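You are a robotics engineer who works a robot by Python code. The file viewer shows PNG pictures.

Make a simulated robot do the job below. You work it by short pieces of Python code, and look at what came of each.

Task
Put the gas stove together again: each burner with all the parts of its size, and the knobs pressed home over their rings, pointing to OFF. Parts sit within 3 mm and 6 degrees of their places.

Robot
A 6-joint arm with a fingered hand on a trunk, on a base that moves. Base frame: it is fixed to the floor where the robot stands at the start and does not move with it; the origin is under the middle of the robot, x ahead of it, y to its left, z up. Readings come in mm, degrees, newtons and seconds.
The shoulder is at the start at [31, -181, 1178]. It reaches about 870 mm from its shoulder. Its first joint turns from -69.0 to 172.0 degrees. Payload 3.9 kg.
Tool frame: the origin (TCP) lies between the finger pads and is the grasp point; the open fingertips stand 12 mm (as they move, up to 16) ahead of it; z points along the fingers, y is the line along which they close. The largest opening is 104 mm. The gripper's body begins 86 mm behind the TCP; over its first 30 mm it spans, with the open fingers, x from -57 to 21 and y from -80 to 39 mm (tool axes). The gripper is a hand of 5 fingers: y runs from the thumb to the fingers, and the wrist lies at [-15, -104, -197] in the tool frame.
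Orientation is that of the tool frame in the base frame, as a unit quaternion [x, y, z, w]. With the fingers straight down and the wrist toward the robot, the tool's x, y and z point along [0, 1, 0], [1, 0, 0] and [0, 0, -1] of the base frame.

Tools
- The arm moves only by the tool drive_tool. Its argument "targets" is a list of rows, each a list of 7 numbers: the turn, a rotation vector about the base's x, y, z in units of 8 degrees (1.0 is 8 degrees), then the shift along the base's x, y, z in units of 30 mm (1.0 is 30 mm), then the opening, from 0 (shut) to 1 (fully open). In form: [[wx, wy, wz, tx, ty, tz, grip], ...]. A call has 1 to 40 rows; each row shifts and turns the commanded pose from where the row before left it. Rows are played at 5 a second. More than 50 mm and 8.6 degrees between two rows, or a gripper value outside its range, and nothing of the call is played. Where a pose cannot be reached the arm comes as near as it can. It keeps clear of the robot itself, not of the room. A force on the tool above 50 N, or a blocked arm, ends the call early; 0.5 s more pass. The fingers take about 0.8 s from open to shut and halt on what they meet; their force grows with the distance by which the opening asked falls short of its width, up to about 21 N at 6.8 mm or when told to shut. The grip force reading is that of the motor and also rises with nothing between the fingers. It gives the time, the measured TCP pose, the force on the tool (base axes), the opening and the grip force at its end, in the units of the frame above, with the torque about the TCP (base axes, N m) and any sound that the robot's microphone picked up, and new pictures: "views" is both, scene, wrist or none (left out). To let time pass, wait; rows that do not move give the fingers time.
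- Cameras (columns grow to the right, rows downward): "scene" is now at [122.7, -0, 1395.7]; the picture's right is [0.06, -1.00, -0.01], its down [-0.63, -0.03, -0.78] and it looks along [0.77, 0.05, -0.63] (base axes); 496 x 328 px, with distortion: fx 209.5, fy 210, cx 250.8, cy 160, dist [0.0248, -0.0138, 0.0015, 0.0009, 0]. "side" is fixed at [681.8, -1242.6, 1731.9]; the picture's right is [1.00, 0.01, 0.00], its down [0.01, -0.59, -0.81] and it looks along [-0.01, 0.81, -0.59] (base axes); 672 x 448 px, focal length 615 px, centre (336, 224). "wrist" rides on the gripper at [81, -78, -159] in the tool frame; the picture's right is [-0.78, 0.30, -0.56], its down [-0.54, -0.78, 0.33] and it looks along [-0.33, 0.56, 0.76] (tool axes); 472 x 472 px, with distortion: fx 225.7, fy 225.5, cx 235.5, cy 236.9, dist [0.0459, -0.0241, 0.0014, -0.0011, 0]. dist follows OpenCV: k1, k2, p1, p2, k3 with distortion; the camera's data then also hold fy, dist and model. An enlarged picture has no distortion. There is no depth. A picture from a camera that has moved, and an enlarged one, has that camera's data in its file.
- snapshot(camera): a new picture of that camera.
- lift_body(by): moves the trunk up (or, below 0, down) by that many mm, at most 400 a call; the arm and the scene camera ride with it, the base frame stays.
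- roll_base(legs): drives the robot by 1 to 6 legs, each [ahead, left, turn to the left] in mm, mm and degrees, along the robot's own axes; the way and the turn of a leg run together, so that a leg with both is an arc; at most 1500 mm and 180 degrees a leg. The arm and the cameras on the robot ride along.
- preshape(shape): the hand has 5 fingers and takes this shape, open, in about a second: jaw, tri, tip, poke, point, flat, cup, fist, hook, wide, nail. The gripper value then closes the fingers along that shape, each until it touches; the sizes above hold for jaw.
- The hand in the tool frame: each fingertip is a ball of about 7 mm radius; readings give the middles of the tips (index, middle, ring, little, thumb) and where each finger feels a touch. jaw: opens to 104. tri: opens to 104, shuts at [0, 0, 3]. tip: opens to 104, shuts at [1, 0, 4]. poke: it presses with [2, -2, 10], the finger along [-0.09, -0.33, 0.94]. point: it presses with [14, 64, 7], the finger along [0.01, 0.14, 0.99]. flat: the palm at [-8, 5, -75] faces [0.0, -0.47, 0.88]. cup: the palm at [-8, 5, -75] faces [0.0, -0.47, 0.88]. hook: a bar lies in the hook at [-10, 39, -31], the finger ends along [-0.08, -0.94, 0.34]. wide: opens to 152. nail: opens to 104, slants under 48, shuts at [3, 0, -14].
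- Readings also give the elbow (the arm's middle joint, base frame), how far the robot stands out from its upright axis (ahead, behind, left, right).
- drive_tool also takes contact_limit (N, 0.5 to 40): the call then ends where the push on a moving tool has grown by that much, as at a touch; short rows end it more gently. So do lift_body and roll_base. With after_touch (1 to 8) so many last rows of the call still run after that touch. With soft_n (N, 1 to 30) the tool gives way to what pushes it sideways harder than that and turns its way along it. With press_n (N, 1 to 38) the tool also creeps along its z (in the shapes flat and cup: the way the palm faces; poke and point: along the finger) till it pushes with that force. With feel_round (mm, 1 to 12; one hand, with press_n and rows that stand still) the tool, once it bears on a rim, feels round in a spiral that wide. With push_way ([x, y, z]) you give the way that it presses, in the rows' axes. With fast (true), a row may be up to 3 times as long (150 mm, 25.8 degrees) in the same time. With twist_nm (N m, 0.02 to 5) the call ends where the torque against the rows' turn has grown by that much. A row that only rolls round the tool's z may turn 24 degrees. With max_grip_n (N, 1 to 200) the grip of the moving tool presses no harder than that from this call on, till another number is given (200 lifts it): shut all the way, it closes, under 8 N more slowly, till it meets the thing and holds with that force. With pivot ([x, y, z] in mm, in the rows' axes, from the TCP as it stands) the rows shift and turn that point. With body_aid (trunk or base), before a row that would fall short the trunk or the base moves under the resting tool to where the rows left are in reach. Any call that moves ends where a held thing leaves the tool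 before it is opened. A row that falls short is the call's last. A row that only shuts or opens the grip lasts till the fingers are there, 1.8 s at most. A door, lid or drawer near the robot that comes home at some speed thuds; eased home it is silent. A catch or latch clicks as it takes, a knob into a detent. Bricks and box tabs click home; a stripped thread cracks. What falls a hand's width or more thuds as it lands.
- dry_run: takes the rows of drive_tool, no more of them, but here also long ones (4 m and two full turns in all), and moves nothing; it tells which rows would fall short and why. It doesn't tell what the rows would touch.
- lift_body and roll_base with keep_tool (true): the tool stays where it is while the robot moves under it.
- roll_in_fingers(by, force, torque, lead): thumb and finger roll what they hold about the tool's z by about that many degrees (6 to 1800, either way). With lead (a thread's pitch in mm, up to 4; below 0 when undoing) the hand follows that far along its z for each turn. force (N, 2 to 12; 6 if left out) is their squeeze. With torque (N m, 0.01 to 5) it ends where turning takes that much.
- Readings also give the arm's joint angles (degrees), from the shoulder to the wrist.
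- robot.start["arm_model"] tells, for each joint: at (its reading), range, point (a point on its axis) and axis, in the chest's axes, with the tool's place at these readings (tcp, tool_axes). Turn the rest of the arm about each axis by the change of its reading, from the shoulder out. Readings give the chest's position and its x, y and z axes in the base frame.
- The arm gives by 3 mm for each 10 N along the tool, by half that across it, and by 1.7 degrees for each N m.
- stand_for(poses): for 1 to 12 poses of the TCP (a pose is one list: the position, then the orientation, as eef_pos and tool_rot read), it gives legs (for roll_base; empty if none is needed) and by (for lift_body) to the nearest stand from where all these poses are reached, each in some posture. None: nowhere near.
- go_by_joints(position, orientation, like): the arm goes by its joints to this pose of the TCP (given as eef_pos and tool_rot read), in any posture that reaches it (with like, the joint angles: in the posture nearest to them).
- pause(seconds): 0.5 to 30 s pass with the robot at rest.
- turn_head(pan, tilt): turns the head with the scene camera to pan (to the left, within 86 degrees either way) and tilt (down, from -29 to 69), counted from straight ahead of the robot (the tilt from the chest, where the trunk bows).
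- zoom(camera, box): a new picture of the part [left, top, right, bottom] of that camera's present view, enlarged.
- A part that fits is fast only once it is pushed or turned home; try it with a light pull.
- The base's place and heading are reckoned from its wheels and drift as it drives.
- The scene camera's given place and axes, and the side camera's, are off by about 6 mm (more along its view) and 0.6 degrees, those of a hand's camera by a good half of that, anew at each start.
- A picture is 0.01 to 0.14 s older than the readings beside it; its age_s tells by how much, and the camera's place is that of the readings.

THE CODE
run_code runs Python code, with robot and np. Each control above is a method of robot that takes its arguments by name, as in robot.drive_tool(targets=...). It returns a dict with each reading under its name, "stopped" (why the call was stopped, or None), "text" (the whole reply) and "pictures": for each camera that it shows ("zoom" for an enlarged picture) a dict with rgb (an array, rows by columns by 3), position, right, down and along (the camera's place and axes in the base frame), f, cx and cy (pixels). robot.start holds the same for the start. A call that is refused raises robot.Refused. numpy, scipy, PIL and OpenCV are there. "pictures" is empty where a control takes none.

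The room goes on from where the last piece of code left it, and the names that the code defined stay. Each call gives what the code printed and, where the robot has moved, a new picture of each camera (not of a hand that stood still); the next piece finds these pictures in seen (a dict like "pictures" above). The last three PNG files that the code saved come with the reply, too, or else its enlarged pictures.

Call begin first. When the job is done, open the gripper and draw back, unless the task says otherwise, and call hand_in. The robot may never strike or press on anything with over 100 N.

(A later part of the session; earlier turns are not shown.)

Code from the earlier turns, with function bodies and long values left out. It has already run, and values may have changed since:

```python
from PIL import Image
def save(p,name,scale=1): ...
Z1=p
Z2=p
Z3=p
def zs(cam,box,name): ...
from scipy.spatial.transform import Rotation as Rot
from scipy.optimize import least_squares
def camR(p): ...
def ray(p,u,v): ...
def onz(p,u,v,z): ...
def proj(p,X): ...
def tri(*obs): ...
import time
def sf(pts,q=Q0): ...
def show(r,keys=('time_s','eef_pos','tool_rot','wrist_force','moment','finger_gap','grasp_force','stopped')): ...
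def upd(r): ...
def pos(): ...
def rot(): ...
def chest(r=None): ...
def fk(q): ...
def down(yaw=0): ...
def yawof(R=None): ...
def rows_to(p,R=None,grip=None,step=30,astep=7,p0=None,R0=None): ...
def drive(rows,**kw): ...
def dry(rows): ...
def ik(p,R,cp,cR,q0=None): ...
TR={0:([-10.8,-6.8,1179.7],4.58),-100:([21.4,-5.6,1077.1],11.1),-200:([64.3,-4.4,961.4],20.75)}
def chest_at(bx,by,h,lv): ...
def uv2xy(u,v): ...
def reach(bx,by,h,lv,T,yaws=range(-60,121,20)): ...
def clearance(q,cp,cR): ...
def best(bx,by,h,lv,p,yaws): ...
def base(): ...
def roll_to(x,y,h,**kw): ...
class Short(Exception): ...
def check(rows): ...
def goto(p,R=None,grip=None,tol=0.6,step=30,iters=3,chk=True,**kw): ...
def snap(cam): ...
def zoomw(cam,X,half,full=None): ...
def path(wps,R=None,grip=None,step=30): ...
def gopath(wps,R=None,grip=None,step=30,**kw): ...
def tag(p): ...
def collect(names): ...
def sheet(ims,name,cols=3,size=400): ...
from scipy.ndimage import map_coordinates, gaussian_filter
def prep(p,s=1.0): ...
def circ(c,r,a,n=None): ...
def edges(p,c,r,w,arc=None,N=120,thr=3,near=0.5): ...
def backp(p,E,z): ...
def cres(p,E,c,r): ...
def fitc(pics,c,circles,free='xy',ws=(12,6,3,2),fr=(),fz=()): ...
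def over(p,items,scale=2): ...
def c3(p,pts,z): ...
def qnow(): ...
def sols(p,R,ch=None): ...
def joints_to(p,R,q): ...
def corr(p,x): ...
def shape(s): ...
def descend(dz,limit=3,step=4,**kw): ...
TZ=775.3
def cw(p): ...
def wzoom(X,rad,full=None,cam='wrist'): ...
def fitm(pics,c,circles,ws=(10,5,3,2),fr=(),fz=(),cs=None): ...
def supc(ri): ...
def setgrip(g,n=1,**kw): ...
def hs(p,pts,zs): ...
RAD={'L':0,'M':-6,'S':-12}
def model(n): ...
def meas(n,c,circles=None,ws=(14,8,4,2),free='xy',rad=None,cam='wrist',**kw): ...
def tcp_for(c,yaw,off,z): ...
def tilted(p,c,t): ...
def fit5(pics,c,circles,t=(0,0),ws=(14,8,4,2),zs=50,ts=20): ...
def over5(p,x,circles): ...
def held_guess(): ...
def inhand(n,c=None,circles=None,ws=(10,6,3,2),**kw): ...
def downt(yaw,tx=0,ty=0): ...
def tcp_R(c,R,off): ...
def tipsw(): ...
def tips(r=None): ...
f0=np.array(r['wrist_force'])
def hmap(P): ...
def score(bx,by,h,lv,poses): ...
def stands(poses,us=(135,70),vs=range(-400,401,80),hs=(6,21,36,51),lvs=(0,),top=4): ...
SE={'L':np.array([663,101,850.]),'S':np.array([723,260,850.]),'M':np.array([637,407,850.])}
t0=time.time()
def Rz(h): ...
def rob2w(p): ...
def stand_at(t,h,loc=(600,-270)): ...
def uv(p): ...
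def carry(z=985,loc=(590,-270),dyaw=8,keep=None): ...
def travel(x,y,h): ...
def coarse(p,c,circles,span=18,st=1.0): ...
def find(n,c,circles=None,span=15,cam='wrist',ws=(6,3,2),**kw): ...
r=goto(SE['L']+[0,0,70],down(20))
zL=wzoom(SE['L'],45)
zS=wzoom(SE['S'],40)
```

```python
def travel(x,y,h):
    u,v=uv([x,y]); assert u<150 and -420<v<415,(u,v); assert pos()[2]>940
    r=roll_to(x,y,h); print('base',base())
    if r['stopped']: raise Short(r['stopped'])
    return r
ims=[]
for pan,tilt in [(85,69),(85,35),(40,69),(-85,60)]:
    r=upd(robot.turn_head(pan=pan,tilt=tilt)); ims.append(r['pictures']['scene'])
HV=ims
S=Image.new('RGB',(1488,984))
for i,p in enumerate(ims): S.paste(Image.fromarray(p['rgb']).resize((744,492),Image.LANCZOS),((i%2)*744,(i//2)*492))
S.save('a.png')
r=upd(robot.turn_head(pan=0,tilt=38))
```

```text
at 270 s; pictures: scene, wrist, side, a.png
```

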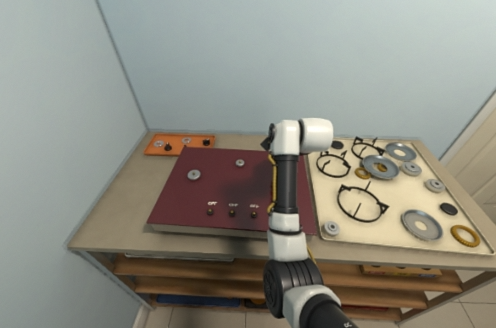

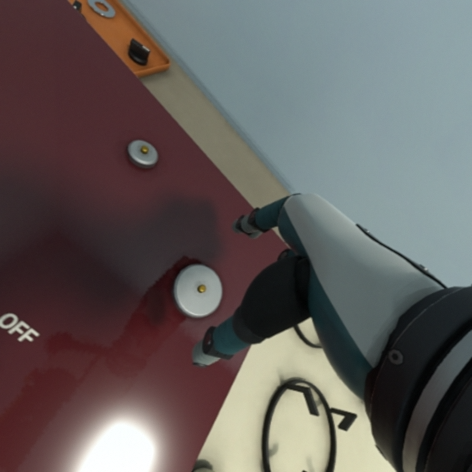

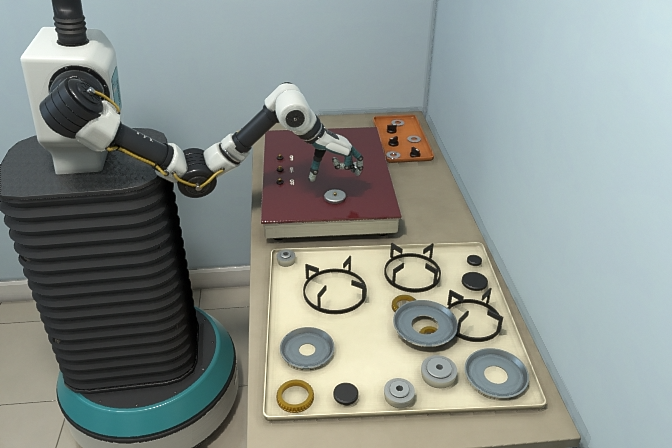

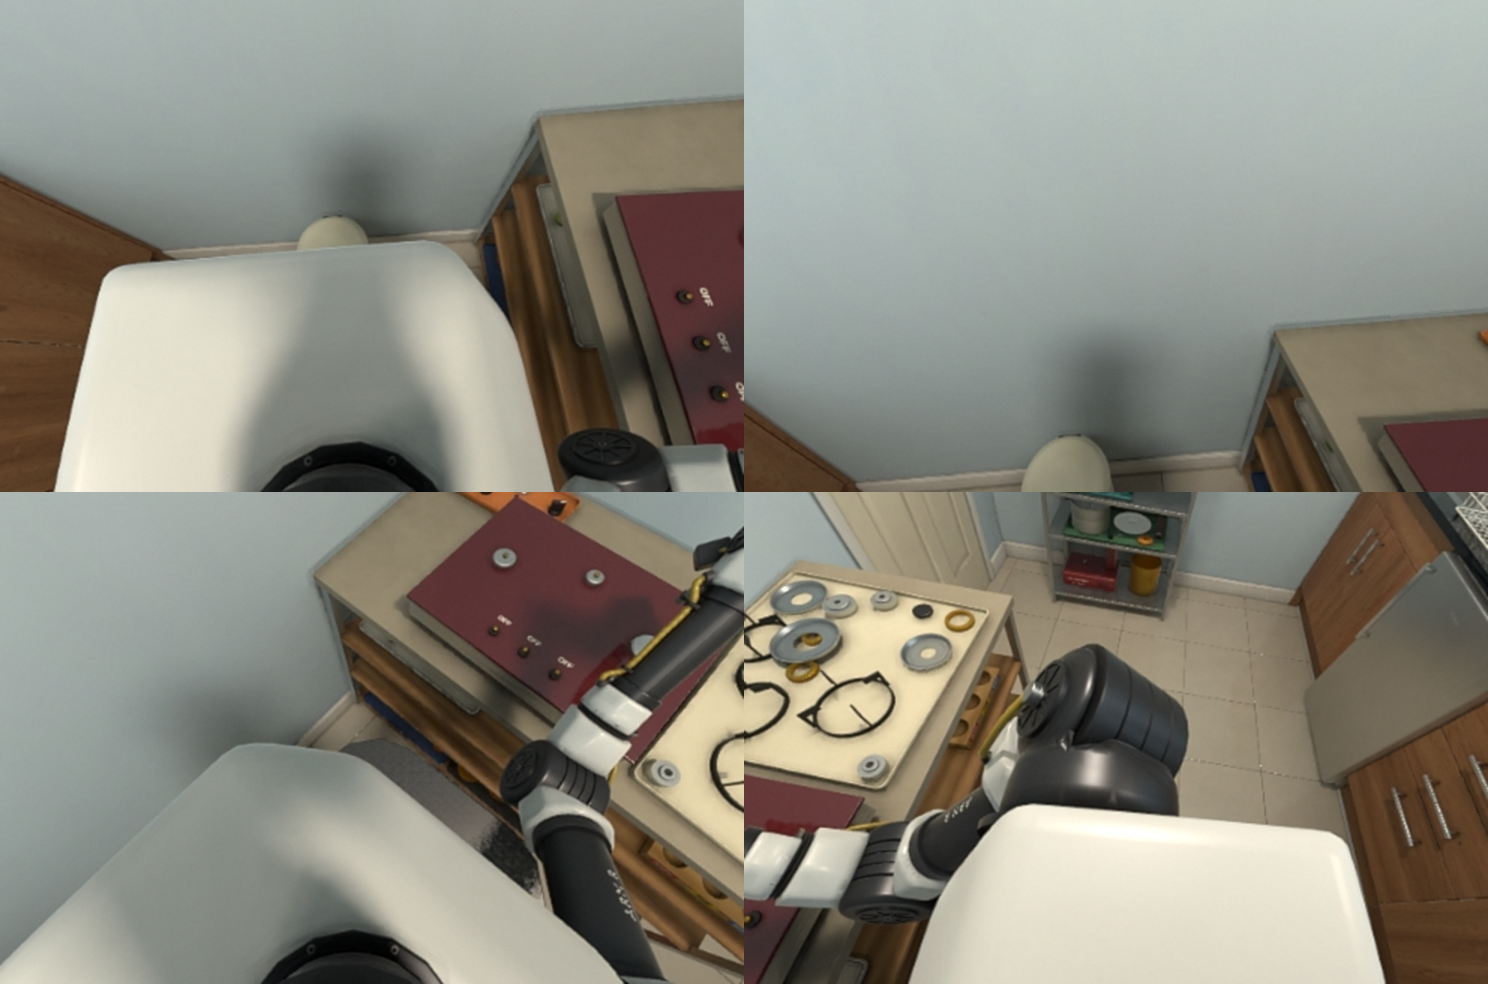

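```python
p=HV[1]
for z in (250,300,350,400,450):
    a=onz(p,(1068-744)/1.5,434/1.5,z); l=onz(p,(1024-744)/1.5,485/1.5,z); rr=onz(p,(1111-744)/1.5,478/1.5,z)
    print(z,'back',uv(a),'left',uv(l),'right',uv(rr),np.linalg.norm(l-rr))
print('wall',uv(onz(p,(1276-744)/1.5,328/1.5,770)),uv(onz(p,(1240-744)/1.5,470/1.5,0)),uv(onz(p,(1240-744)/1.5,455/1.5,80)))
print('base',uv(base()))
r=upd(robot.turn_head(pan=85,tilt=52)); b1=robot.zoom(camera='scene',box=[140,170,340,300])['pictures']['zoom']; save(b1,'a.png',2)
r=upd(robot.turn_head(pan=0,tilt=38))
```

```text
250 back [-159.14  716.54] left [-281.42  581.89] right [-12.93 582.75] 268.48553370147107
300 back [-147.75  694.25] left [-264.7   565.48] right [ -7.91 566.29] 256.77354915682474
350 back [-136.36  671.96] left [-247.97  549.06] right [ -2.9  549.84] 245.06156461217844
400 back [-124.97  649.68] left [-231.25  532.65] right [  2.11 533.39] 233.34958006753223
450 back [-113.58  627.39] left [-214.52  516.23] right [  7.13 516.94] 221.637595522886
wall [430.61 681.19] [438.21 661.23] [434.4  679.62]
base [ 65.07 111.93]
at 274 s; pictures: scene, wrist, side, a.png
```

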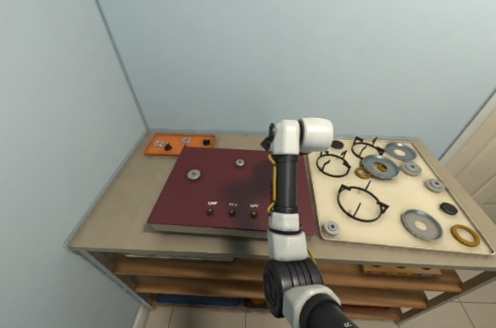

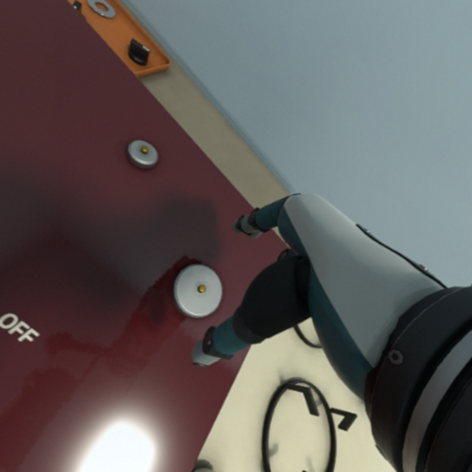

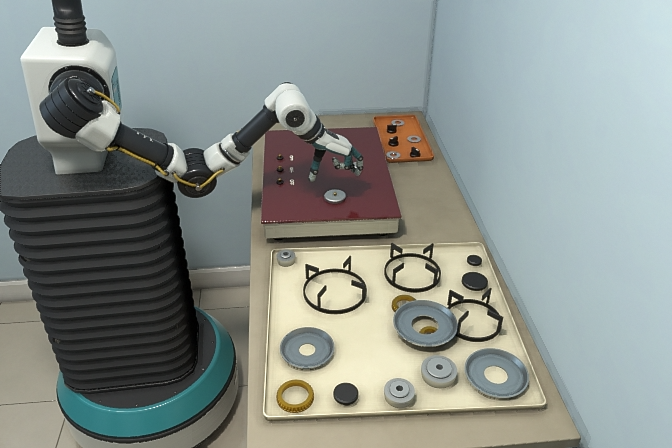

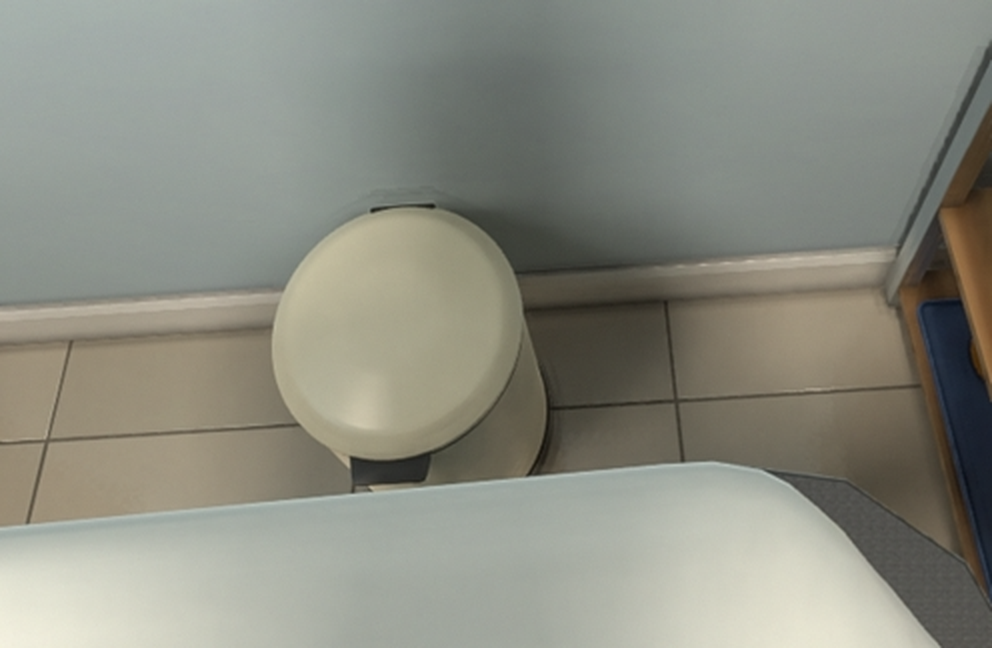

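```python
def seatm(k):
    d=RAD[k]; return [[26+d,8,(90,270)],[27.5+d,6.5,(-90,90)],[27.5+d,0,(-60,60)]]
k=472/700
z1=zL
r=goto(SE['L']+[0,-10,70],down(65)); z2=wzoom(SE['L'],45)
r=goto(SE['L']+[40,-50,90],down(30)); z3=wzoom(SE['L'],45)
r=goto(SE['L']+[0,-50,60],down(20)); shape('poke')
r=goto(SE['L']+[0,-55,25],down(20)); r=descend(25,2,2); show(r); print(r['fingertips'][0])
zt=pos()[2]
r=goto(SE['L']+[0,-55,60],down(20)); shape('tri')
sheet([z1,z2,z3],'a.png',3,472)
```

```text
{'time_s': 290.8, 'eef_pos': [664.0, 46.2, 858.3], 'tool_rot': [0.576, 0.818, 0.0, -0.001], 'wrist_force': [-0.6, -1.6, 0.9], 'moment': [0.01, 0.01, -0.01], 'finger_gap': 0.0, 'grasp_force': 0.0, 'stopped': "stopped in row 12: the force on the tool changed by as much as was asked; the commanded pose now lies on the row's line, as far along as the tool got"}
[2.1, 0.3, 3.0]
at 295 s; pictures: scene, wrist, side, a.png
```

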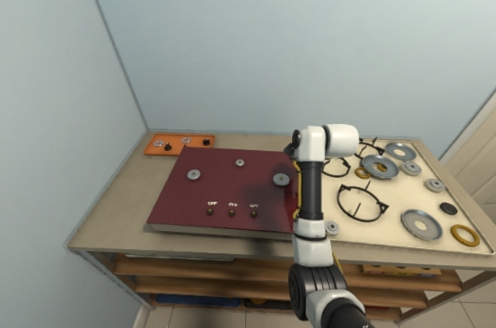

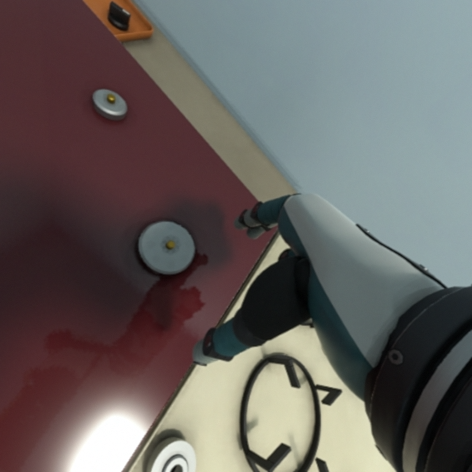

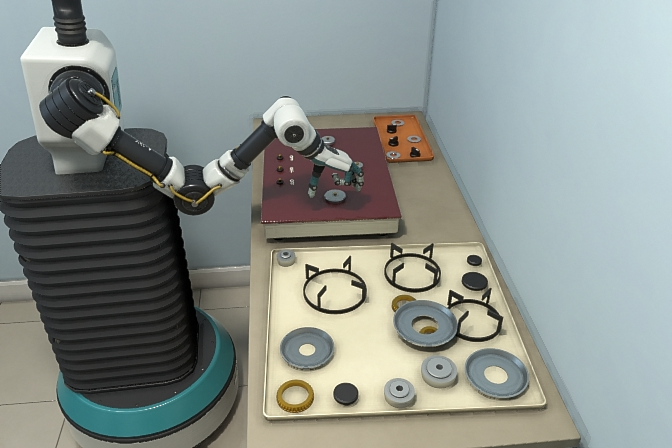

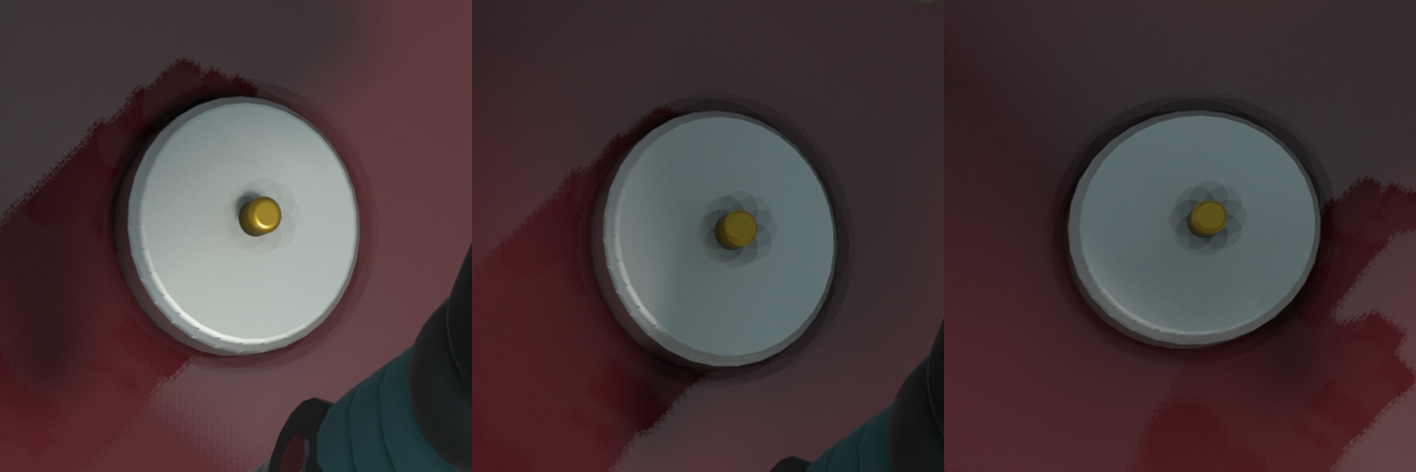

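```python
SZ=848.2
k=472/700
print('S bottom');  print(c3(zS,(np.array([[940,345],[975,420],[1040,465],[1110,474],[1160,445]])-[700,0])*k,SZ))
for h in (5,6,7,8,9,10):
    print(h,'edge',c3(zS,(np.array([[947,320],[985,385],[1050,435],[1120,444],[1175,415],[1185,380]])-[700,0])*k,SZ+h),'top',c3(zS,(np.array([[963,315],[1030,252],[1176,375],[1100,420]])-[700,0])*k,SZ+h))
for h in (12,14,16,18): print(h,onz(zS,(1079-700)*k,309*k,SZ+h))
C=[[27.5,6.5],[27.5,0,(-60,60)],[25.5,8,(-80,80)]]
c0=[coarse(z,[663,101,SZ],C,10) for z in (z1,z2,z3)]
cs,CC,qq=fitm([z1,z2,z3],[663,101,SZ],C,ws=(5,3,2),fr=[0,1,2],cs=c0); print(cs,CC,qq)
sheet([over(z,[(c,CC)]) for z,c in zip((z1,z2),cs)],'a.png',2,700)
```

```text
S bottom
(array([723.67, 258.35, 848.2 ]), 15.887719373565549)
5 edge (array([725.35, 259.76, 853.2 ]), 16.2072756539503) top (array([726.71, 260.99, 853.2 ]), 14.316132153786237)
6 edge (array([724.61, 259.28, 854.2 ]), 16.135917402947417) top (array([725.97, 260.51, 854.2 ]), 14.253100329460377)
7 edge (array([723.87, 258.8 , 855.2 ]), 16.064559151983403) top (array([725.23, 260.02, 855.2 ]), 14.190068505172366)
8 edge (array([723.14, 258.31, 856.2 ]), 15.993200901012376) top (array([724.48, 259.53, 856.2 ]), 14.127036680935587)
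9 edge (array([722.4 , 257.83, 857.2 ]), 15.921842650021441) top (array([723.74, 259.04, 857.2 ]), 14.064004856602251)
10 edge (array([721.66, 257.35, 858.2 ]), 15.85048439907001) top (array([723.  , 258.55, 858.2 ]), 14.000973032330073)
12 [725.33 260.78 860.2 ]
14 [723.8  259.78 862.2 ]
16 [722.28 258.77 864.2 ]
18 [720.76 257.77 866.2 ]
[array([663.38, 100.98, 848.2 ]), array([664.47,  98.41, 848.2 ]), array([664.68,  99.95, 848.2 ])] [[27.84, 6.5, None], [28.03, 0, (-60, 60)], [25.92, 8, (-80, 80)]] (0.43, 267, 312)
at 295 s; pictures: a.png
```

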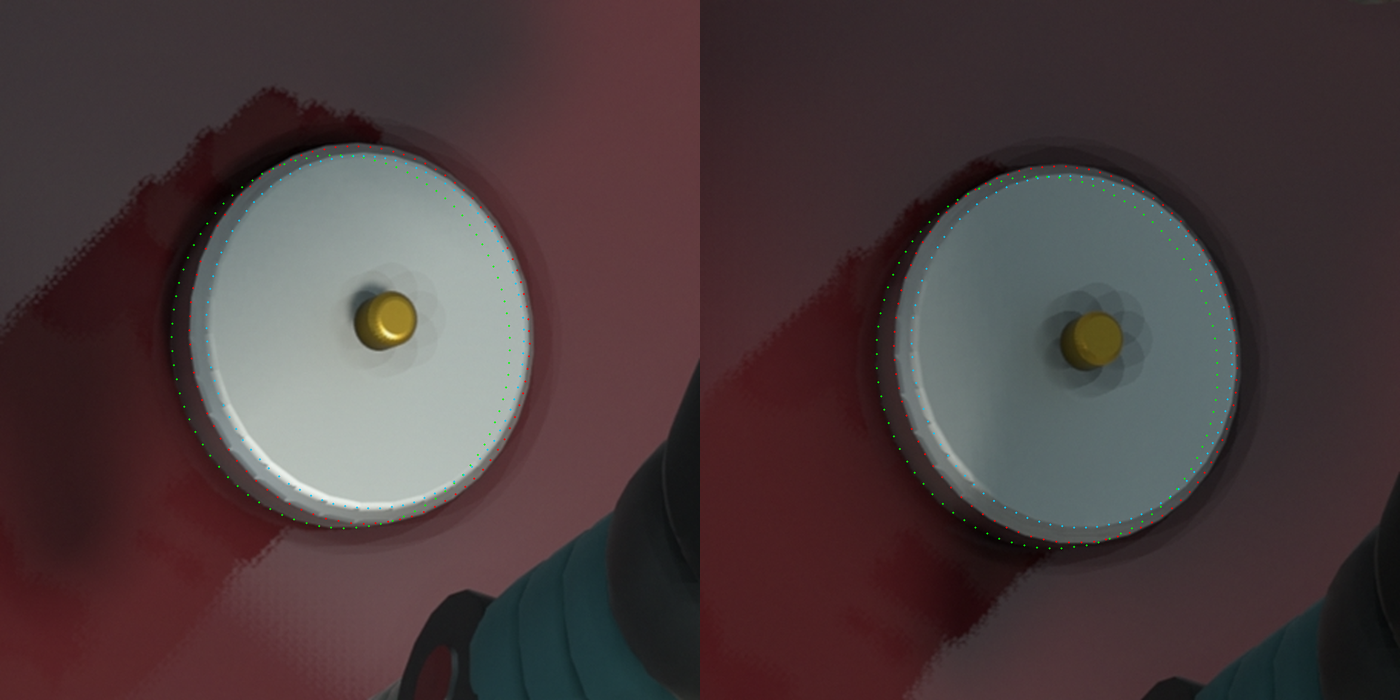

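```python
def seatm(k):
    d=RAD[k]; return [[28+d,7],[28+d,0,(-60,60)],[26+d,9,(-80,80)]]
KP=[(Z1,116,268,[610.5,-357.5,777]),(Z1,264,268,[746.1,-356.3,777]),(Z2,288.5,283,[664,100,863]),(Z2,359,185,[723.5,258.5,863]),(Z1,411,305,[873,-419,796.3]),(Z1,492,112,[992,-147.4,787.3]),(Z1,203,364,[690,-474.7,787.3]),(Z1,391.5,231,[868.3,-319.5,786.3]),(Z1,90,363,[593.2,-477.6,786.3])]
def f(x): return np.r_[np.concatenate([(proj(corr(p,x),X)[0]-[u,v])/p['f']*1400 for p,u,v,X in KP]),x[:3]/10,x[3:]/.6]
s=least_squares(f,np.zeros(6)); SC=s.x; print(SC,s.fun[:-6].reshape(-1,2).T)
def cs_(p):
    if p.get('_c'): return p
    q=corr(p,SC); q['_c']=True; return q
z2=cs_(Z2); z3=cs_(Z3); z1=cs_(Z1)
print('jetM',onz(z2,265,105,863))
for n,u,v in [('sp1',112,237),('sp2',112,197),('sp3',112,159)]: print(n,onz(z2,u,v,863),onz(z2,u,v+10,853))
for n,u,v,z in [('ring1',286,120,778),('ring2',398,233,778),('ring3',254,342,778),('knob1',244,172,785),('knob2',256,261,785),('knob3',406,337,785)]: X=onz(z3,u,v,z); print(n,X,uv(X))
for n,u,v in [('c',120,80),('c',405,68),('c',535,358),('c',220,378)]: X=onz(z3,u,v,785); print(n,X,uv(X))
for u,v in [(52,376),(500,358),(65,83),(422,71)]: X=onz(z2,u,v,SZ); print('stove',X,uv(X))
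for n,u,v,z in [('panM',539,324,777),('headS',69,53,796),('headM',324,354,796),('capS',492,66,787)]: X=onz(z1,u,v,z); print(n,X,uv(X))
```

```text
[-3.41 -4.98  1.97 -0.    0.01  0.04] [[ 0.71 -0.73  0.2  -0.22  0.17 -0.06  0.16  0.39 -0.64]
 [-1.32 -1.2   0.68  0.24  1.3  -0.79 -1.63  0.65  2.04]]
jetM [638.51 406.26 863.  ]
sp1 [514.82 170.61 863.  ] [514.28 170.8  853.  ]
sp2 [509.35 236.31 863.  ] [508.83 236.21 853.  ]
sp3 [503.81 302.77 863.  ] [503.32 302.35 853.  ]
ring1 [872.57 680.94 778.  ] [941.05 582.76]
ring2 [917.33 562.64 778.  ] [972.78 460.3 ]
ring3 [841.95 457.11 778.  ] [886.44 363.53]
knob1 [846.83 611.03 785.  ] [907.91 516.03]
knob2 [846.71 521.18 785.  ] [898.08 426.71]
knob3 [909.95 450.   785.  ] [953.28 349.11]
c [790.8  710.54 785.  ] [862.96 621.01]
c [935.52 725.69 785.  ] [1008.47  620.44]
c [966.15 431.46 785.  ] [1007.14  324.62]
c [823.46 412.08 785.  ] [863.19 320.76]
stove [482.74  -8.88 848.2 ] [478.98 -60.96]
stove [829.67  18.67 848.2 ] [826.88 -71.04]
stove [442.84 477.3  848.2 ] [491.82 426.71]
stove [790.41 506.29 848.2 ] [840.5  417.99]
panM [ 987.67 -421.33  777.  ] [ 936.44 -525.55]
headS [545.17 -65.74 796.  ] [ 534.91 -124.24]
headM [ 792.5  -471.86  796.  ] [ 736.94 -554.72]
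capS [1005.04  -72.44  787.  ] [ 991.39 -180.57]
at 295 s; pictures: none, as the robot has not moved
```

```python
SE={'L':np.array([664,100,SZ]),'S':np.array([723.5,258.5,SZ]),'M':np.array([638.5,406,SZ])}
SP=[np.array([514.5,170.7,SZ]),np.array([509.1,236.3,SZ]),np.array([503.5,302.5,SZ])]
OR={'ring1':[872.6,681,772],'ring2':[917,562.6,772],'ring3':[842,457,772],'knob1':[847,611,795],'knob2':[847,521,795],'knob3':[910,450,795]}
def hmap(P):
    u=P[:,0]*.9942+P[:,1]*.108; v=-P[:,0]*.108+P[:,1]*.9942
    h=np.where(u>445-55,790,0.); h=np.where((u>500-55)&(v<0),825,h); h=np.where((u>479-55)&(u<840+55)&(v>-125)&(v<480),865,h)
    for k,r_ in (('L',78),('S',66),('M',72)): h=np.where(np.hypot(P[:,0]-SE[k][0],P[:,1]-SE[k][1])<r_+50,897,h)
    return h
def stands(poses,uvs,hs,lvs=(0,),top=3):
    out=[]; c=np.mean([p for p,R in poses],0)
    for lv in lvs:
      for u,v in uvs:
          for h in hs:
            b=uv2xy(u,v); cp,cR=chest_at(*b,h,lv); loc=cR.T@(c-cp)
            if not(-800<loc[1]<-60 and 250<loc[0]<900): continue
            s,info=score(*b,h,lv,poses)
            if info: out.append((round(s,1),u,v,h,lv,info))
    out.sort(key=lambda a:-a[0])
    for o in out[:top]: print('  ',o)
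    return out
t0=time.time()
for k,p in OR.items():
    p=np.array(p,float)
    for y in (35,65,96):
        print(k,y); stands([(p,down(y)),(p+[0,0,110],down(y))],[(150,130)],range(40,111,10),(0,-100,-200),top=2)
print(time.time()-t0)
for k in ('ring1','ring2'):
    for y in (30,50): print(k,y,sf([OR[k]],down(y).as_quat().tolist()))
```

```text
ring1 35
   (4.5, 150, 130, 90, -100, [([66.0, 45.0, 31.0, 12.0, -59.0, 20.0], 16), ([75.0, 47.0, 38.0, 9.0, -73.0, 17.0], 53)])
   (-32.2, 150, 130, 70, -200, [([95.0, 22.0, 33.0, -3.0, -72.0, 16.0], -54), ([118.0, 21.0, 9.0, -11.0, -69.0, 14.0], 61)])
ring1 65
   (-35.6, 150, 130, 80, -200, [([89.0, 42.0, 40.0, 27.0, -78.0, -17.0], -59), ([119.0, 38.0, 14.0, 10.0, -76.0, -24.0], 56)])
   (-43.0, 150, 130, 90, -200, [([75.0, 59.0, 49.0, 42.0, -78.0, -12.0], -72), ([109.0, 53.0, 30.0, 17.0, -85.0, -23.0], 22)])
ring1 96
ring2 35
   (4.3, 150, 130, 70, -100, [([71.0, 31.0, 34.0, 9.0, -60.0, 11.0], 7), ([79.0, 32.0, 40.0, 7.0, -74.0, 9.0], 46)])
   (-2.4, 150, 130, 90, -100, [([23.0, 68.0, 60.0, 46.0, -58.0, 33.0], 13), ([28.0, 77.0, 66.0, 52.0, -69.0, 33.0], 66)])
ring2 65
   (7.1, 150, 130, 80, -100, [([65.0, 50.0, 34.0, 43.0, -64.0, -27.0], 23), ([74.0, 52.0, 41.0, 37.0, -78.0, -23.0], 59)])
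   (1.1, 150, 130, 90, -100, [([36.0, 68.0, 46.0, 69.0, -59.0, -18.0], 25), ([45.0, 74.0, 52.0, 65.0, -71.0, -13.0], 66)])
ring2 96
ring3 35
   (14.2, 150, 130, 50, 0, [([53.0, 8.0, 43.0, -1.0, -55.0, 11.0], 25), ([56.0, 9.0, 58.0, 0.0, -73.0, 10.0], 83)])
   (5.9, 150, 130, 60, 0, [([41.0, 21.0, 59.0, 7.0, -62.0, 16.0], 10), ([46.0, 24.0, 71.0, 9.0, -79.0, 16.0], 56)])
ring3 65
   (13.9, 150, 130, 60, 0, [([45.0, 26.0, 54.0, 34.0, -63.0, -23.0], 23), ([48.0, 30.0, 67.0, 34.0, -78.0, -16.0], 78)])
   (12.2, 150, 130, 70, 0, [([29.0, 42.0, 67.0, 45.0, -60.0, -12.0], 20), ([31.0, 50.0, 79.0, 49.0, -72.0, -4.0], 54)])
ring3 96
   (12.0, 150, 130, 70, 0, [([48.0, 42.0, 40.0, 61.0, -72.0, -61.0], 32), ([46.0, 48.0, 60.0, 64.0, -83.0, -46.0], 86)])
   (2.3, 150, 130, 50, -100, [([72.0, 20.0, 44.0, 42.0, -86.0, -57.0], 4), ([80.0, 20.0, 49.0, 41.0, -98.0, -50.0], 58)])
knob1 35
   (19.7, 150, 130, 90, 0, [([32.0, 47.0, 52.0, 21.0, -58.0, 34.0], 46), ([34.0, 55.0, 65.0, 27.0, -73.0, 35.0], 97)])
   (8.0, 150, 130, 80, 0, [([53.0, 32.0, 35.0, 7.0, -54.0, 24.0], 54), ([54.0, 36.0, 52.0, 9.0, -72.0, 23.0], 83)])
knob1 65
   (13.9, 150, 130, 90, 0, [([35.0, 52.0, 46.0, 50.0, -53.0, -11.0], 57), ([34.0, 61.0, 61.0, 53.0, -66.0, -1.0], 117)])
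   (-1.6, 150, 130, 90, -100, [([21.0, 72.0, 70.0, 66.0, -57.0, 7.0], 31), ([34.0, 77.0, 72.0, 66.0, -71.0, 6.0], 67)])
knob1 96
   (11.8, 150, 130, 90, -100, [([54.0, 62.0, 42.0, 69.0, -77.0, -49.0], 34), ([70.0, 63.0, 44.0, 59.0, -90.0, -45.0], 75)])
   (-22.2, 150, 130, 90, -200, [([55.0, 78.0, 58.0, 84.0, -83.0, -37.0], -37), ([107.0, 61.0, 39.0, 38.0, -106.0, -49.0], 19)])
knob2 35
   (18.4, 150, 130, 70, 0, [([42.0, 29.0, 56.0, 10.0, -62.0, 22.0], 31), ([48.0, 32.0, 68.0, 12.0, -79.0, 21.0], 79)])
   (16.6, 150, 130, 80, 0, [([25.0, 45.0, 68.0, 22.0, -63.0, 34.0], 28), ([28.0, 53.0, 79.0, 29.0, -77.0, 35.0], 63)])
knob2 65
   (21.0, 150, 130, 70, 0, [([46.0, 34.0, 51.0, 36.0, -62.0, -18.0], 45), ([50.0, 38.0, 64.0, 36.0, -77.0, -11.0], 86)])
   (14.8, 150, 130, 80, 0, [([26.0, 51.0, 64.0, 50.0, -57.0, -6.0], 47), ([27.0, 60.0, 75.0, 55.0, -68.0, 2.0], 92)])
knob2 96
   (9.2, 150, 130, 60, -100, [([77.0, 27.0, 37.0, 42.0, -84.0, -56.0], 33), ([86.0, 27.0, 40.0, 39.0, -94.0, -50.0], 92)])
   (7.0, 150, 130, 80, -100, [([38.0, 64.0, 64.0, 79.0, -75.0, -40.0], 12), ([53.0, 66.0, 66.0, 74.0, -90.0, -35.0], 45)])
knob3 35
   (21.1, 150, 130, 70, 0, [([41.0, 38.0, 51.0, 22.0, -58.0, 14.0], 42), ([45.0, 43.0, 64.0, 24.0, -74.0, 16.0], 67)])
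   (5.5, 150, 130, 60, 0, [([59.0, 24.0, 32.0, 10.0, -52.0, 6.0], 52), ([60.0, 27.0, 50.0, 11.0, -70.0, 7.0], 102)])
knob3 65
   (8.5, 150, 130, 70, 0, [([52.0, 42.0, 36.0, 46.0, -59.0, -33.0], 62), ([51.0, 47.0, 54.0, 46.0, -74.0, -22.0], 99)])
   (8.4, 150, 130, 50, -100, [([77.0, 20.0, 35.0, 28.0, -71.0, -32.0], 30), ([86.0, 20.0, 39.0, 24.0, -82.0, -29.0], 90)])
knob3 96
   (8.4, 150, 130, 80, -100, [([52.0, 66.0, 40.0, 76.0, -82.0, -60.0], 42), ([69.0, 67.0, 43.0, 66.0, -95.0, -55.0], 81)])
   (-9.5, 150, 130, 80, -200, [([48.0, 83.0, 55.0, 97.0, -85.0, -49.0], -16), ([113.0, 63.0, 34.0, 38.0, -112.0, -60.0], 39)])
6.342461585998535
ring1 30 legs: [[75.0, 0.0, 0.0], [0.0, 0.0, 90.0]]
by: -200.0
ring1 50 legs: None
by: None
ring2 30 legs: [[75.0, 0.0, 0.0], [0.0, 0.0, 60.0]]
by: -200.0
ring2 50 legs: [[75.0, 0.0, 0.0], [0.0, 0.0, 60.0]]
by: -200.0
at 298 s; pictures: scene, wrist, side
```

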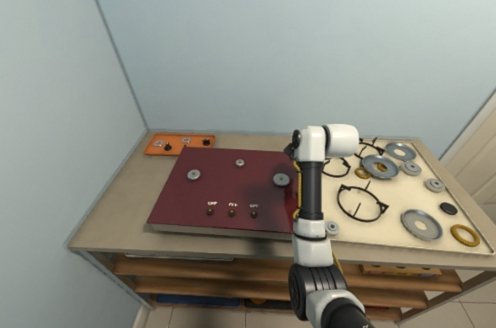

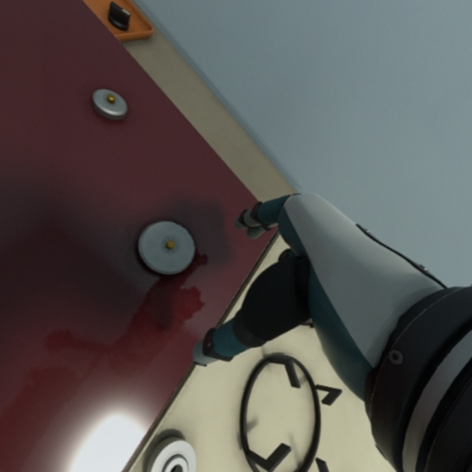

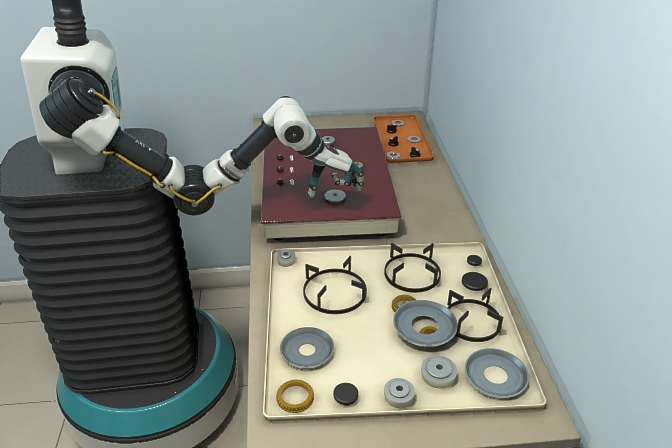

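```python
UVS=[(u,v) for u in (40,90,140) for v in (-100,0,60)]+[(140,120),(90,100)]
for k,s in SE.items():
  for y in (20,50):
    print(k,y); stands([(s+[0,0,15],down(y)),(s+[0,0,120],down(y))],UVS,range(6,80,10),top=2)
for k,s in enumerate(SP):
  for y in (6,50,96):
    print('sp',k,y); stands([(s+[0,0,5],down(y)),(s+[0,0,100],down(y))],[(u,v) for u in (-100,-30,40,140) for v in (-200,-100,0,60)],range(6,80,10),top=1)
print('panL'); 
for y in (-10,20,45): print(y); stands([(np.array([810,-300,790.]),downt(y,10)),(np.array([810,-300,900.]),downt(y,10))],[(140,v) for v in (-300,-200,-100,0,60)],range(-4,50,10),top=2)
```

```text
L 20
   (18.9, 40, 60, 46, 0, [([8.0, 44.0, 116.0, 23.0, -84.0, 41.0], 98), ([18.0, 54.0, 122.0, 36.0, -96.0, 46.0], 157)])
   (14.1, 40, -100, 36, 0, [([38.0, -9.0, 87.0, -18.0, -85.0, 14.0], 90), ([49.0, -9.0, 91.0, -18.0, -99.0, 11.0], 130)])
L 50
   (21.6, 40, 0, 46, 0, [([17.0, 39.0, 110.0, 38.0, -81.0, 9.0], 110), ([28.0, 46.0, 115.0, 46.0, -93.0, 15.0], 138)])
   (19.4, 40, -100, 56, 0, [([17.0, 38.0, 109.0, 31.0, -82.0, 17.0], 82), ([28.0, 44.0, 114.0, 39.0, -96.0, 21.0], 97)])
S 20
   (26.6, 40, -100, 56, 0, [([52.0, 8.0, 60.0, -13.0, -76.0, 31.0], 79), ([60.0, 8.0, 65.0, -13.0, -88.0, 27.0], 133)])
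   (23.3, 40, 0, 46, 0, [([47.0, 5.0, 70.0, -10.0, -79.0, 23.0], 62), ([56.0, 5.0, 74.0, -10.0, -92.0, 20.0], 117)])
S 50
   (27.4, 40, -100, 56, 0, [([51.0, 14.0, 65.0, 11.0, -74.0, -0.0], 79), ([59.0, 15.0, 69.0, 11.0, -88.0, -0.0], 103)])
   (24.5, 40, -100, 66, 0, [([39.0, 30.0, 77.0, 21.0, -77.0, 9.0], 45), ([49.0, 32.0, 82.0, 22.0, -90.0, 8.0], 83)])
M 20
   (22.3, 40, -100, 76, 0, [([50.0, 15.0, 60.0, -16.0, -81.0, 46.0], 78), ([59.0, 16.0, 65.0, -16.0, -93.0, 41.0], 132)])
   (21.5, 90, -100, 66, 0, [([53.0, -1.0, 57.0, -27.0, -80.0, 46.0], 81), ([61.0, -2.0, 62.0, -27.0, -92.0, 40.0], 135)])
M 50
   (25.8, 40, -100, 76, 0, [([45.0, 22.0, 69.0, 7.0, -76.0, 17.0], 70), ([55.0, 23.0, 74.0, 7.0, -89.0, 15.0], 91)])
   (25.3, 90, -100, 66, 0, [([49.0, 4.0, 68.0, -6.0, -76.0, 14.0], 68), ([58.0, 4.0, 72.0, -6.0, -90.0, 12.0], 90)])
sp 0 6
   (19.3, -100, -200, 56, 0, [([48.0, -4.0, 64.0, -31.0, -83.0, 49.0], 135), ([56.0, -4.0, 69.0, -31.0, -94.0, 43.0], 230)])
sp 0 50
   (25.8, -100, 0, 56, 0, [([13.0, 41.0, 110.0, 33.0, -78.0, 19.0], 113), ([22.0, 49.0, 116.0, 42.0, -89.0, 24.0], 197)])
sp 0 96
   (23.2, -30, 60, 46, 0, [([17.0, 43.0, 111.0, 68.0, -85.0, -30.0], 95), ([26.0, 50.0, 116.0, 77.0, -92.0, -20.0], 138)])
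sp 1 6
   (20.8, -100, -200, 66, 0, [([51.0, 4.0, 57.0, -28.0, -83.0, 56.0], 135), ([58.0, 4.0, 63.0, -28.0, -94.0, 49.0], 230)])
sp 1 50
   (25.4, -100, -200, 66, 0, [([45.0, 12.0, 73.0, 3.0, -77.0, 11.0], 135), ([52.0, 13.0, 78.0, 3.0, -90.0, 10.0], 198)])
sp 1 96
   (24.9, -100, -200, 76, 0, [([39.0, 38.0, 74.0, 51.0, -79.0, -28.0], 107), ([47.0, 40.0, 80.0, 52.0, -90.0, -23.0], 150)])
sp 2 6
   (18.0, -100, -200, 76, 0, [([56.0, 12.0, 48.0, -25.0, -81.0, 62.0], 135), ([62.0, 12.0, 54.0, -25.0, -92.0, 55.0], 230)])
sp 2 50
   (28.8, -100, -200, 76, 0, [([46.0, 20.0, 66.0, 5.0, -74.0, 17.0], 119), ([54.0, 21.0, 71.0, 5.0, -86.0, 16.0], 201)])
sp 2 96
   (27.4, -100, -100, 76, 0, [([32.0, 44.0, 81.0, 57.0, -77.0, -25.0], 93), ([39.0, 48.0, 86.0, 60.0, -88.0, -19.0], 151)])
panL
-10
   (26.8, 140, 60, 16, 0, [([40.0, 34.0, 60.0, 24.0, -73.0, 10.0], 105), ([46.0, 38.0, 70.0, 26.0, -88.0, 11.0], 150)])
   (24.1, 140, 0, 6, 0, [([49.0, 15.0, 55.0, 7.0, -74.0, 8.0], 103), ([55.0, 16.0, 65.0, 8.0, -90.0, 8.0], 147)])
20
   (24.4, 140, -100, 26, 0, [([22.0, 40.0, 86.0, 38.0, -78.0, 3.0], 83), ([29.0, 47.0, 95.0, 45.0, -91.0, 9.0], 137)])
   (23.3, 140, 0, 16, 0, [([40.0, 33.0, 64.0, 35.0, -77.0, -18.0], 101), ([46.0, 37.0, 74.0, 37.0, -92.0, -13.0], 147)])
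45
   (23.5, 140, -100, 26, 0, [([26.0, 42.0, 80.0, 52.0, -80.0, -25.0], 95), ([32.0, 49.0, 89.0, 57.0, -91.0, -17.0], 148)])
   (19.2, 140, 0, 16, 0, [([48.0, 33.0, 53.0, 44.0, -82.0, -48.0], 123), ([52.0, 37.0, 64.0, 46.0, -96.0, -40.0], 148)])
at 298 s; pictures: none, as the robot has not moved
```

```python
def auto_stand(t,B,extra=23.5):
    b=uv2xy(*B); return b[0],b[1],float(np.degrees(np.arctan2(t[1]-b[1],t[0]-b[0]))+extra)
r=carry(loc=(620,-280)); b=uv2xy(135,-80); travel(b[0],b[1],20)
r=goto([815,-330,880],down(15)); 
z1=wzoom([855,-295,790],85)
c0=coarse(z1,[855,-295,TZ+11],model('panL'),20); x,qq=fit5([z1],c0,model('panL'),ws=(20,14,8,4,2)); print(c0,x,qq)
r=goto([830,-350,870],down(45)); z2=wzoom(x[:3],75)
x2,qq=fit5([z2],x[:3],model('panL'),t=x[3:]); print(x2,qq)
x3,qq=fit5([z1,z2],x[:3],model('panL'),t=x[3:]); print(x3,qq)
sheet([over5(z1,x,model('panL')),over5(z2,x2,model('panL'))],'a.png',2,700)
```

```text
base [140.6 -57.2  19.5]
[ 860.  -297.   786.3] [ 859.34 -296.48  787.3    -0.21   -0.76] (0.33, 253, 290)
[ 860.69 -295.88  788.61    0.18   -1.07] (0.28, 226, 243)
[ 859.95 -296.27  787.61   -0.56    0.67] (0.59, 310, 395)
at 319 s; pictures: scene, wrist, side, a.png
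```

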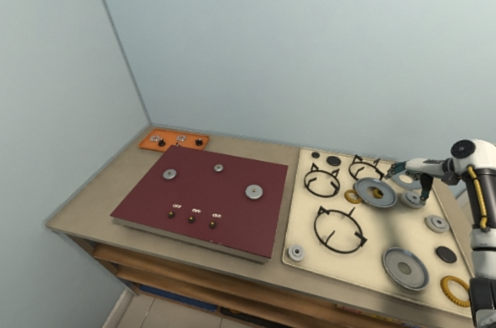

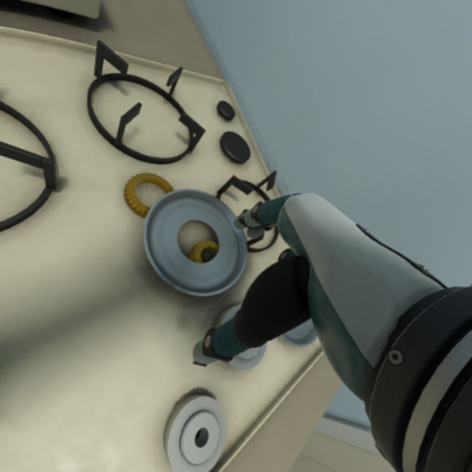

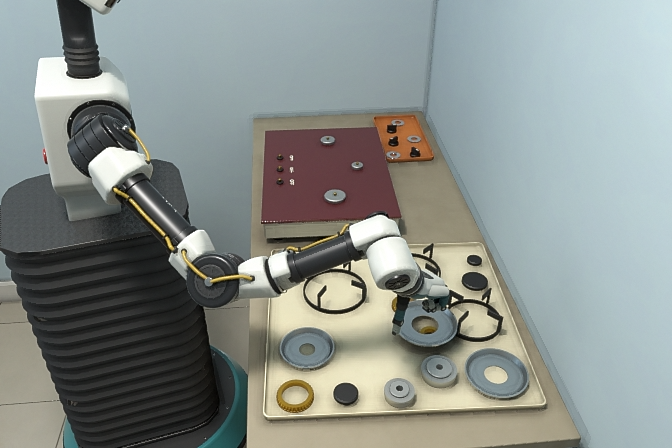

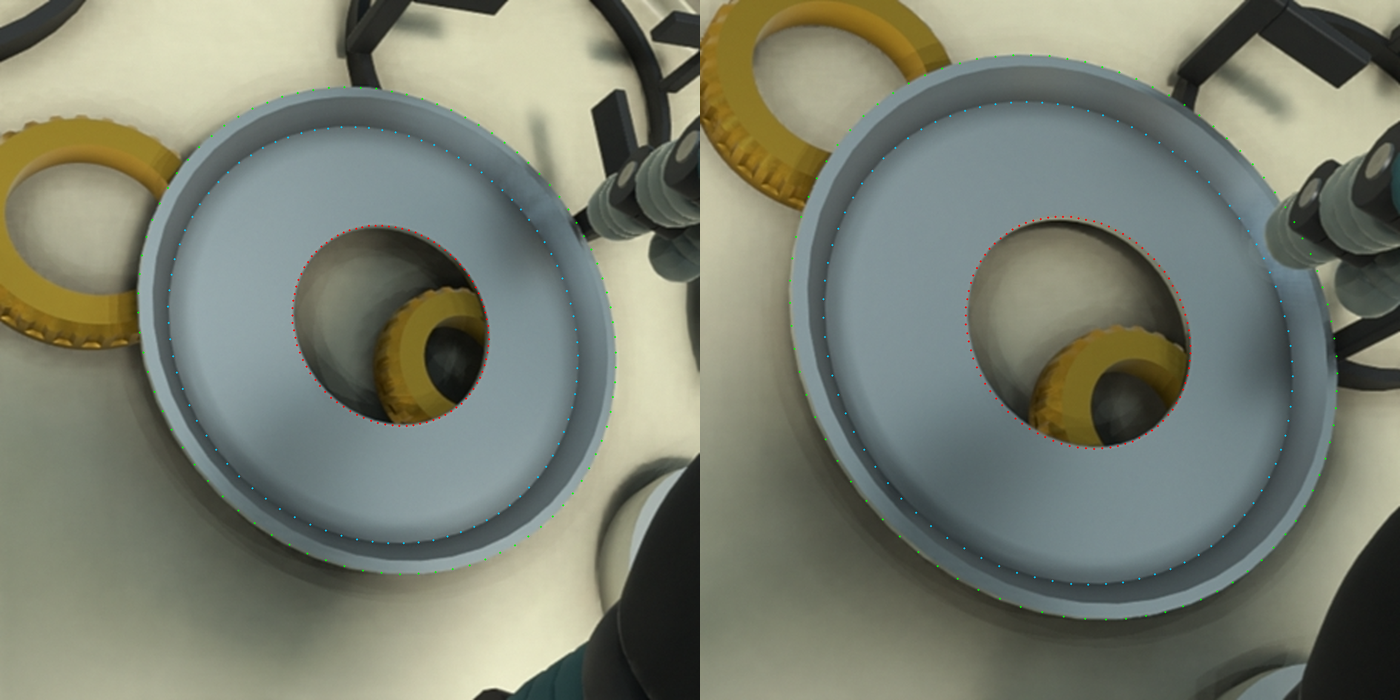

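```python
pc=np.array([860,-296.3,787.3]); yaw=-15; R=downt(yaw,10.5)
dirv=lambda a: np.array([np.cos(np.radians(a)),np.sin(np.radians(a)),0])
def pinch_tcp(pc): return pc-47.5*dirv(yaw)+[0,0,4.0]-R.apply([0,-.3,3.45])
r=setgrip(.52,2)
r=goto(pinch_tcp(pc)+[0,0,45],R)
x,off,im0=inhand('panL',pc,zs=1,ts=2)
pc[:2]=x[:2]
r=goto(pinch_tcp(pc)+[0,0,14],R)
x,off,im1=inhand('panL',pc,zs=1,ts=2); pc[:2]=x[:2]
r=goto(pinch_tcp(pc)+[0,0,11],R)
r=descend(pos()[2]-pinch_tcp(pc)[2],2,2); show(r); tips(); print(pinch_tcp(pc)); print(tipsw()-pc)
x,off,im2=inhand('panL',pc,zs=1,ts=2)
s1=robot.zoom(camera='side',box=[370,285,475,355])['pictures']['zoom']
sheet([im2,s1],'a.png',2,700)
```

```text
panL in hand: at [ 860.82 -296.49  787.58] tilt [-0.6  -0.25] tool off [-1.11 55.34 42.17] (0.34, 208, 223)
panL in hand: at [ 859.56 -296.6   787.73] tilt [-0.5  -0.56] tool off [-0.03 48.89 12.16] (0.42, 172, 199)
{'time_s': 334.1, 'eef_pos': [814.0, -285.0, 796.9], 'tool_rot': [0.789, 0.608, -0.054, -0.073], 'wrist_force': [-0.6, 0.2, 0.9], 'moment': [-0.01, -0.05, 0.01], 'finger_gap': 52.9, 'grasp_force': 0.0, 'stopped': "stopped in row 6: the force on the tool changed by as much as was asked; the commanded pose now lies on the row's line, as far along as the tool got"}
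gap 52.9 F 0.0 tips [[9.5, 34.4, 4.1], [-8.6, 32.8, 3.9], [-25.1, -6.9, -54.9], [-36.9, -8.7, -61.1], [-0.3, -34.1, 2.8]] 
   touch [None, [-9.6, 43.9, 2.6], None, None, None] z 796.9 f [-0.6, 0.2, 0.9]
[ 814.57 -284.54  794.64]
[[-11.13  12.37  -0.62]
 [-17.24  -4.74  -0.2 ]
 [-48.98 -13.66  64.75]
 [-52.63 -24.93  71.13]
 [-78.56  19.98  13.01]]
panL in hand: at [ 858.91 -296.13  787.78] tilt [-0.45 -0.45] tool off [ 0.66 47.15  0.61] (0.3, 162, 185)
at 334 s; pictures: scene, wrist, side, a.png
```

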